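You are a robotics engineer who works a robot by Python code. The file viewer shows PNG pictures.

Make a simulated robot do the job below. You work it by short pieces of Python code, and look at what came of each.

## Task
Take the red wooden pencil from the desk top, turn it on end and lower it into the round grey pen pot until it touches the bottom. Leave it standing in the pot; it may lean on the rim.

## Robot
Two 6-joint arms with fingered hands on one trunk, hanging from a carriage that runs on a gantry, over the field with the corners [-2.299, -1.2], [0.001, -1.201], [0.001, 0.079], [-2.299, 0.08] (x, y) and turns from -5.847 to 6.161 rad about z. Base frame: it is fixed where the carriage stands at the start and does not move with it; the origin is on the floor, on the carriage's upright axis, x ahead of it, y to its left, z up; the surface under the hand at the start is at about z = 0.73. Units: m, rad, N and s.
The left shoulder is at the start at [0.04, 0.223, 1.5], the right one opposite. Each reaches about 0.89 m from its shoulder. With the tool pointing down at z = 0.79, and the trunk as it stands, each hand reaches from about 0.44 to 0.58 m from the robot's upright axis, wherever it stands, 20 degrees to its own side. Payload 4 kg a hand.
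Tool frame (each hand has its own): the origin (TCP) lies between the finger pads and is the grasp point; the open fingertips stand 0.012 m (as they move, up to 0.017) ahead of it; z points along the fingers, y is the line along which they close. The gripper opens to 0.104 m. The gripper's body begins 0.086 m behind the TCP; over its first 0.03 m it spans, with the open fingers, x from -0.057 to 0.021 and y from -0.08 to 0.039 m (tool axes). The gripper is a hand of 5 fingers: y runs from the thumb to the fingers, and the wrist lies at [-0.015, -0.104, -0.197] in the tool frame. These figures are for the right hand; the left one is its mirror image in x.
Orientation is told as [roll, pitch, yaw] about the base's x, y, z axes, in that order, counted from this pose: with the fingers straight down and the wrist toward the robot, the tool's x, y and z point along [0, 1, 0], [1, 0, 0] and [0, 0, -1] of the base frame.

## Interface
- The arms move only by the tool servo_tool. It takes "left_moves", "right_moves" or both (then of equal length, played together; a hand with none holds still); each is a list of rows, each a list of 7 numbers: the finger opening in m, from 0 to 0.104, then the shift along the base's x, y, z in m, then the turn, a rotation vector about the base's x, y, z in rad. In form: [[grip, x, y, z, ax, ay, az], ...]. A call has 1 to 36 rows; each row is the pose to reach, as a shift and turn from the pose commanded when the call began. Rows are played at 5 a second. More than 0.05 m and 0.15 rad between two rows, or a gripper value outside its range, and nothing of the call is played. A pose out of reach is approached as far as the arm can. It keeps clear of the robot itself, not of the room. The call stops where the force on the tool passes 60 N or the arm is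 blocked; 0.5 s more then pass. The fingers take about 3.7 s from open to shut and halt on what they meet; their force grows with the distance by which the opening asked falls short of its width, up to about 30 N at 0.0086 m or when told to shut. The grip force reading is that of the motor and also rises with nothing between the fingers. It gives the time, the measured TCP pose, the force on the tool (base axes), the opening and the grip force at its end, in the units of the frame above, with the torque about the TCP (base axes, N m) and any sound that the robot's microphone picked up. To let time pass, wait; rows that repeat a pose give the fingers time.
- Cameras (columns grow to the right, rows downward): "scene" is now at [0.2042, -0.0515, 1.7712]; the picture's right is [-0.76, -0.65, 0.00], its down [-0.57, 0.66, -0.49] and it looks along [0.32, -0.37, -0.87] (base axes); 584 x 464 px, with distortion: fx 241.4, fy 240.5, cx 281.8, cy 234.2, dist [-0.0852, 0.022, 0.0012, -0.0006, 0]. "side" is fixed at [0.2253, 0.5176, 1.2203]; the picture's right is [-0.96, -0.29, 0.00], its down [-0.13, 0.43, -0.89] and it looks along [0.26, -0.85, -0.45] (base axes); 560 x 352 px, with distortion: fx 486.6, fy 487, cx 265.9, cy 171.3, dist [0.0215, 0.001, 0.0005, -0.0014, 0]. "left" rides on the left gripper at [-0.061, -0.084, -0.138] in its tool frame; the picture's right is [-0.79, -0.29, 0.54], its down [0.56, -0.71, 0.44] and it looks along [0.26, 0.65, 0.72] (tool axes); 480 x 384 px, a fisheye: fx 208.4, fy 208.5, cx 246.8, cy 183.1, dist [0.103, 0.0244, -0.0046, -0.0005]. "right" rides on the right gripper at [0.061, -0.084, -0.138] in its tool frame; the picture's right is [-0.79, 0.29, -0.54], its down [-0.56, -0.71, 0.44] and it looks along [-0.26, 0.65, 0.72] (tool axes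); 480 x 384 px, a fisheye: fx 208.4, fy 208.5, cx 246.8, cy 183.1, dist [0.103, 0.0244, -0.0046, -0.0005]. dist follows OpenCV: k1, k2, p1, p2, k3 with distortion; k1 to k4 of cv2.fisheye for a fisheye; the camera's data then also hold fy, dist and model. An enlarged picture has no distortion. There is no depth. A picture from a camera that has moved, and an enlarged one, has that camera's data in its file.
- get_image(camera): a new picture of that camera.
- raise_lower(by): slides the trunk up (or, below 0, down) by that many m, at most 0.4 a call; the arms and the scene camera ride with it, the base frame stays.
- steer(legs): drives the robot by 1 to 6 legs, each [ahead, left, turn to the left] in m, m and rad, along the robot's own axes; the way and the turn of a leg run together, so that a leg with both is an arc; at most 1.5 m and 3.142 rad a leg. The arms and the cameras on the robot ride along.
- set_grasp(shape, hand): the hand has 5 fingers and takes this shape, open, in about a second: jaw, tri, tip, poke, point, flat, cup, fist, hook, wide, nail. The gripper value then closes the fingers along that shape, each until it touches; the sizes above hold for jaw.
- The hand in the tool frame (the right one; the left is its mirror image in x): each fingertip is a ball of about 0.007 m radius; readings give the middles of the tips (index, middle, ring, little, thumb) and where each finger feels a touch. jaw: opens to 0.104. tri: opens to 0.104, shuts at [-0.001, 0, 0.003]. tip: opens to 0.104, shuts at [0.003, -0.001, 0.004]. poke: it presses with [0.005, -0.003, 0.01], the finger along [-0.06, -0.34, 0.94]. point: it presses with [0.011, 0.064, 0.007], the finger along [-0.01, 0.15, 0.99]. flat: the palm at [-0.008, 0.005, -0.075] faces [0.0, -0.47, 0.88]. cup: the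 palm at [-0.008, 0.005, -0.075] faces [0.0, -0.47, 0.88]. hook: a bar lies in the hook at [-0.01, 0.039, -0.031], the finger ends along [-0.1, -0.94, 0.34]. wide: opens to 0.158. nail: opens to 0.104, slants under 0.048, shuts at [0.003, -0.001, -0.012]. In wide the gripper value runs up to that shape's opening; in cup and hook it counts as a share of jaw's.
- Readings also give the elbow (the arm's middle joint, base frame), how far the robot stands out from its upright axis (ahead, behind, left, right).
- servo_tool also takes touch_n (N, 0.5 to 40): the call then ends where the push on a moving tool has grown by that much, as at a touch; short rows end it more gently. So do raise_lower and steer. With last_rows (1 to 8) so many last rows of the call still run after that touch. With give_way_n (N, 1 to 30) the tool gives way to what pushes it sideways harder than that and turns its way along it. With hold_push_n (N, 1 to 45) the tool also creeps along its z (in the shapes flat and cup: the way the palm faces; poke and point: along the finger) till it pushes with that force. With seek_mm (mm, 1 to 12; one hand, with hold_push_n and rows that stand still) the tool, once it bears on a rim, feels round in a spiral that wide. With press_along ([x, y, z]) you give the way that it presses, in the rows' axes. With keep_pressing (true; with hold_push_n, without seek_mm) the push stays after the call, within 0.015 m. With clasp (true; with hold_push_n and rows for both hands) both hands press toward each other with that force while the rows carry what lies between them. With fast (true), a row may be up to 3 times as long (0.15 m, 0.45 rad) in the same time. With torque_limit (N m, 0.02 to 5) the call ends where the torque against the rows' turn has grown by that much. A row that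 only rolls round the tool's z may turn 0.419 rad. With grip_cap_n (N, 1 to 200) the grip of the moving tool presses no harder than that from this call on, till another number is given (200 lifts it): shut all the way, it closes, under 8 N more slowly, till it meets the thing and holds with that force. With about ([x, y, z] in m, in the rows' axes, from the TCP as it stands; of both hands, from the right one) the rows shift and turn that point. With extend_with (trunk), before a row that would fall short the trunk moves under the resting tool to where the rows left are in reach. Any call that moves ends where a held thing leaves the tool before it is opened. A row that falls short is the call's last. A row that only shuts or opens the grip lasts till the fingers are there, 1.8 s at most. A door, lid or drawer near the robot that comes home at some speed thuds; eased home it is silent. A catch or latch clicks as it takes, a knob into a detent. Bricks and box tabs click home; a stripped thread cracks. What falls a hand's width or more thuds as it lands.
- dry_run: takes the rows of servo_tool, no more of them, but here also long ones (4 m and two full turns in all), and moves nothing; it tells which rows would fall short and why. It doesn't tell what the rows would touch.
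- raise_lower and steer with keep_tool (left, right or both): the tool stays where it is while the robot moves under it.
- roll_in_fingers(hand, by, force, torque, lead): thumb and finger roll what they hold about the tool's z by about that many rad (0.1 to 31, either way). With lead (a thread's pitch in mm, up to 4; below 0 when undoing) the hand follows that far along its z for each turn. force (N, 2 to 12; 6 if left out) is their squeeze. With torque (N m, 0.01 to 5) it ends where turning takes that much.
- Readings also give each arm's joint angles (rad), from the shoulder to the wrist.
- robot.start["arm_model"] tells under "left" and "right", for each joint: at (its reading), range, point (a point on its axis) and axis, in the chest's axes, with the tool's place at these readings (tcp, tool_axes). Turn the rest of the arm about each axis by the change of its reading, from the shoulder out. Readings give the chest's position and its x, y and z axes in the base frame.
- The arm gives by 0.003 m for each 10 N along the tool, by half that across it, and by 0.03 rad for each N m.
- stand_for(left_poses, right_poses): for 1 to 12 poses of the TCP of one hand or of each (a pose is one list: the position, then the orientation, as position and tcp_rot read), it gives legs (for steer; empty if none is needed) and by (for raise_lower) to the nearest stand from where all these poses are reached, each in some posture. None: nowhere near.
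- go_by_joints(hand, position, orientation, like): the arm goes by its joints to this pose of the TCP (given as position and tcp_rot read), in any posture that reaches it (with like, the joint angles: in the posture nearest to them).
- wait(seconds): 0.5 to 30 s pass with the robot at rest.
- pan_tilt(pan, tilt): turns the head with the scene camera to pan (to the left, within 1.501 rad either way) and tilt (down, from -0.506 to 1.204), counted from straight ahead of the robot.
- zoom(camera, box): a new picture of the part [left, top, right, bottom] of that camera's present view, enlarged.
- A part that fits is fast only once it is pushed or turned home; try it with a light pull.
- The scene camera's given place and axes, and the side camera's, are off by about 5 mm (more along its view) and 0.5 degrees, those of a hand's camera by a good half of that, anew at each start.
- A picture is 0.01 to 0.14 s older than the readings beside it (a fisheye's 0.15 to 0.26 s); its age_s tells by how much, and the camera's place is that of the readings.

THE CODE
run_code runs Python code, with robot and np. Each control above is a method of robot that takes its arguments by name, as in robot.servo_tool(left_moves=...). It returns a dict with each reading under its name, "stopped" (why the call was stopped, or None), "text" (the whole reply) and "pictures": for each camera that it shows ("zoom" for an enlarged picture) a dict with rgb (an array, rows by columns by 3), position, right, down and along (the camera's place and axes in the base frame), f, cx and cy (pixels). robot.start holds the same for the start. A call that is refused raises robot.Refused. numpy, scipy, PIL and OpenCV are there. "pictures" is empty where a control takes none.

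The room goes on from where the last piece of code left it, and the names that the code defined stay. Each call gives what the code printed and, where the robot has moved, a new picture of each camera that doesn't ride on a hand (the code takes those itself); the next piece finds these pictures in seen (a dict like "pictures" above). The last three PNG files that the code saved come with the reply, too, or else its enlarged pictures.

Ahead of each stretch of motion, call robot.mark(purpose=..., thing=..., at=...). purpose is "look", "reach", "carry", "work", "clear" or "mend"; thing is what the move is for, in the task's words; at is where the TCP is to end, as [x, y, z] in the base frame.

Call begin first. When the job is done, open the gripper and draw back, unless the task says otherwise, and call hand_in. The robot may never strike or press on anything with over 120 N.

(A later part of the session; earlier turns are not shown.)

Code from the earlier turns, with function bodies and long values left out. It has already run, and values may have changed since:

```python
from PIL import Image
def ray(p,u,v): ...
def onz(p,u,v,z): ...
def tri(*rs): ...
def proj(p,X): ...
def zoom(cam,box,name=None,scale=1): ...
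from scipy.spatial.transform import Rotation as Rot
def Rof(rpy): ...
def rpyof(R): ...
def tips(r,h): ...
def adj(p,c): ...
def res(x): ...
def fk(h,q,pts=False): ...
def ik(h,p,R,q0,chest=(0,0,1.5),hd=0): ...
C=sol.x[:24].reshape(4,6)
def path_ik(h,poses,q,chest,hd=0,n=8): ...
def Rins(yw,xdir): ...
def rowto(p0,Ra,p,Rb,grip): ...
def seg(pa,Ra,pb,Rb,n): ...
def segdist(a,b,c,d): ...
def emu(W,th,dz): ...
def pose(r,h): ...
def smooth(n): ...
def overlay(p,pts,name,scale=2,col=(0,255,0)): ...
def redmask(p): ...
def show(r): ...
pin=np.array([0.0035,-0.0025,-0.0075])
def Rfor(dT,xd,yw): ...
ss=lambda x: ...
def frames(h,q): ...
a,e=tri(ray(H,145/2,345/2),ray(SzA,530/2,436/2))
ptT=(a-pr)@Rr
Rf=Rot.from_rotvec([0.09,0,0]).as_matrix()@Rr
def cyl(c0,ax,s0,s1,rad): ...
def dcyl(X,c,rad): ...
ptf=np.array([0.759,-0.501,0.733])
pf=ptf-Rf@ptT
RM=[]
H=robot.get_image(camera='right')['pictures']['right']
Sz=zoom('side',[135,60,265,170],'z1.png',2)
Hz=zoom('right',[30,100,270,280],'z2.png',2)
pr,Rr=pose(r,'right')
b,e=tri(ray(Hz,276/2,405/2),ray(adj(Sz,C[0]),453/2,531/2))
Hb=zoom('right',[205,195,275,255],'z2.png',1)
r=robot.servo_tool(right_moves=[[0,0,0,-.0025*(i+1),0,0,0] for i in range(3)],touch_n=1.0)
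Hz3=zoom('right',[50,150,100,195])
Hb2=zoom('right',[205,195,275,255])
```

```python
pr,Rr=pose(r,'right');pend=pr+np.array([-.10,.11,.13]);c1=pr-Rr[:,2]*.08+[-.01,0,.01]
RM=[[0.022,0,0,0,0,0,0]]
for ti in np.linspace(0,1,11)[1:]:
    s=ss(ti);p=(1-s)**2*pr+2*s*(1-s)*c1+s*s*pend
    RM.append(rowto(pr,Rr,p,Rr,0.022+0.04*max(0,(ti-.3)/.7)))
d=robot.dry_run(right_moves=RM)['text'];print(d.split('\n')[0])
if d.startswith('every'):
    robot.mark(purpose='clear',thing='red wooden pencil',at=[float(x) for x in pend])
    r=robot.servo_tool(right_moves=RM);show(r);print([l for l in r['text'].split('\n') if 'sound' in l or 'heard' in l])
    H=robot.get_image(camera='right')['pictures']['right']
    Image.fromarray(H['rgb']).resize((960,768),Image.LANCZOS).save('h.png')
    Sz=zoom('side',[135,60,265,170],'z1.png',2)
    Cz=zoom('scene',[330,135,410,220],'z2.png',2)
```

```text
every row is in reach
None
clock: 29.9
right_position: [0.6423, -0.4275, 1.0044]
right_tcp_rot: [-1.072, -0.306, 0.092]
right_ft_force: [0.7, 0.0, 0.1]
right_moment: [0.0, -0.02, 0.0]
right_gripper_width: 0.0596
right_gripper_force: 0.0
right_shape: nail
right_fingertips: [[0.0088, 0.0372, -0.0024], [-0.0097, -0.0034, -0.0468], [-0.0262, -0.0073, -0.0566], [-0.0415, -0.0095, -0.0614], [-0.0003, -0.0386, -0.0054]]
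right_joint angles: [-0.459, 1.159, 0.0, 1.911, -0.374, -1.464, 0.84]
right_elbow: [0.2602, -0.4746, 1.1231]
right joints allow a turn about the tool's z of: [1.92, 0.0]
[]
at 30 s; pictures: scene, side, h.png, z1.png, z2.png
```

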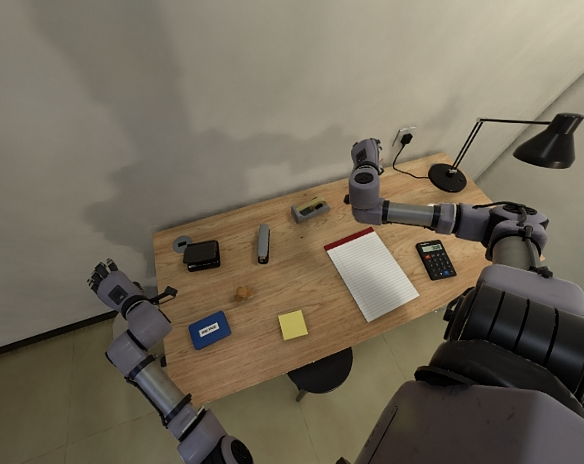

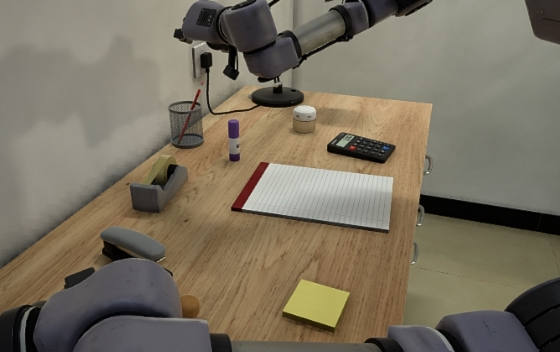

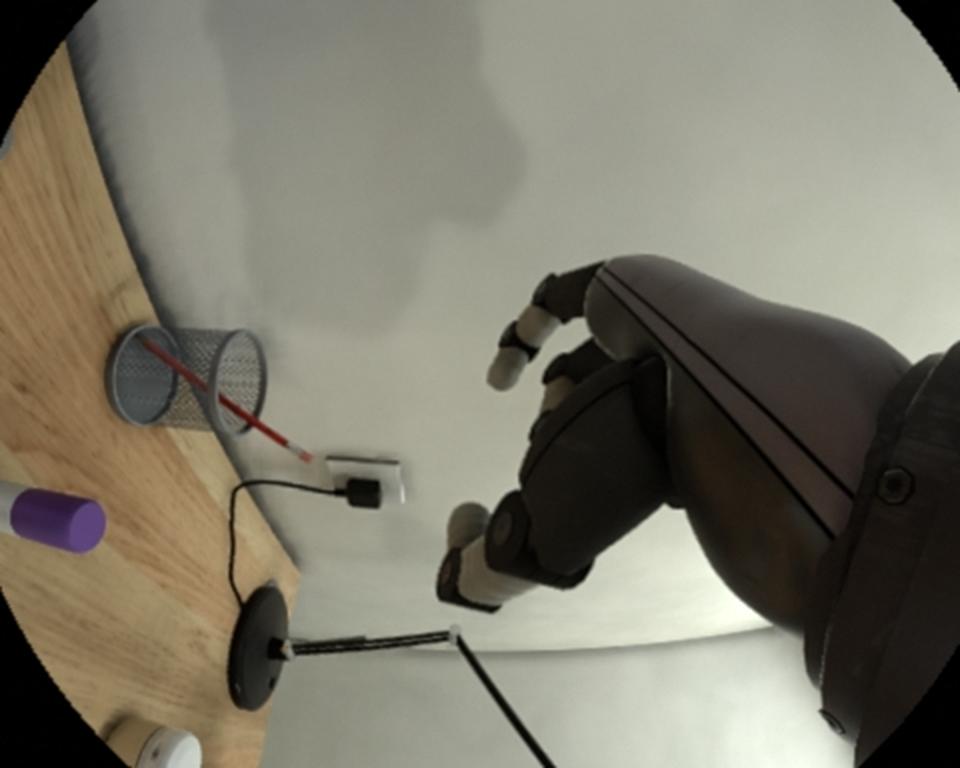

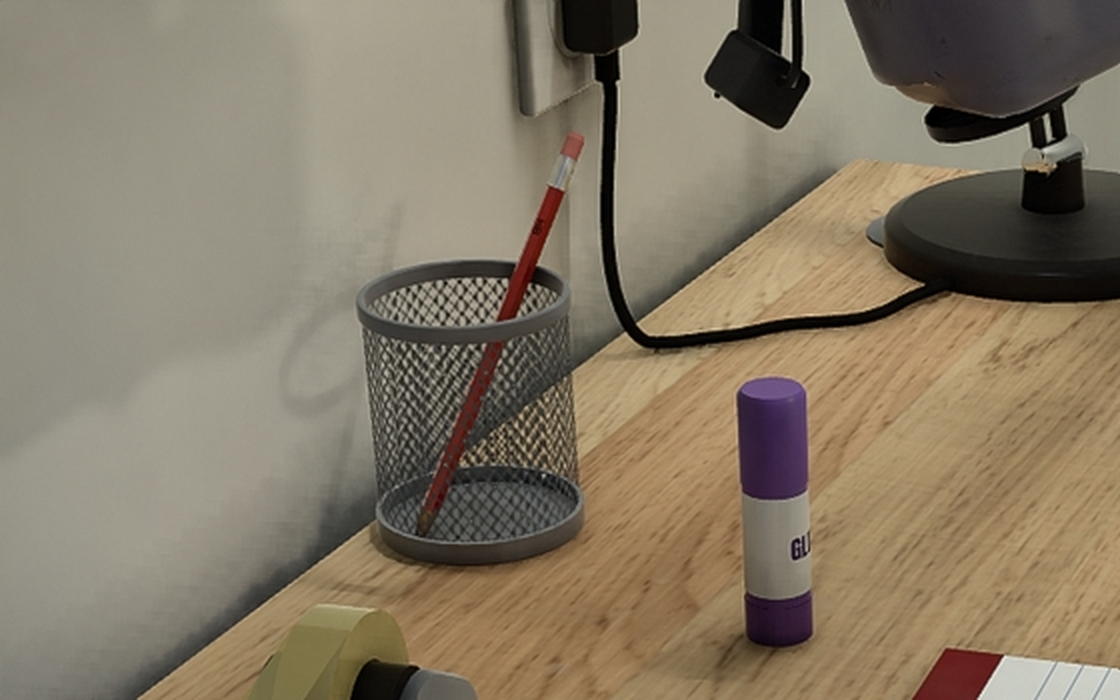

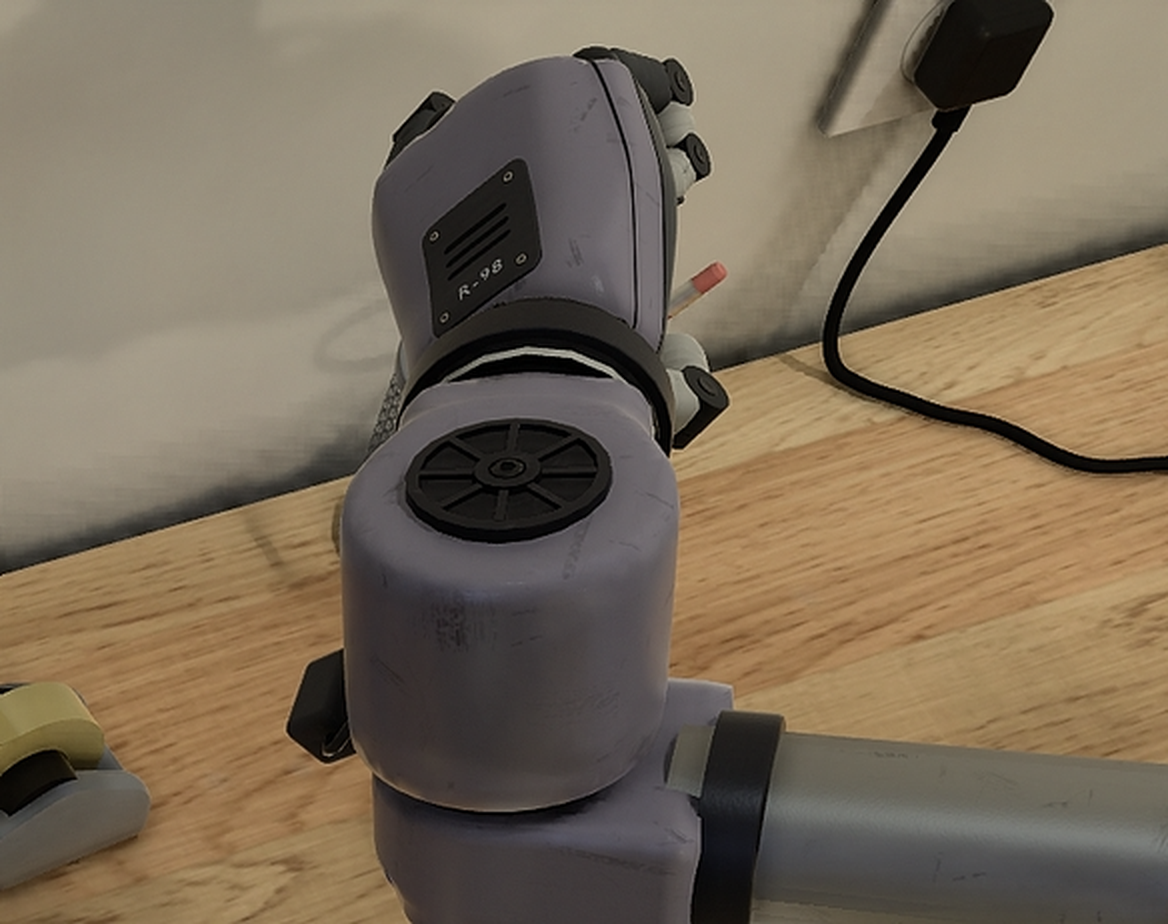

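Request:
hand_in()

```text
Handed in.
```

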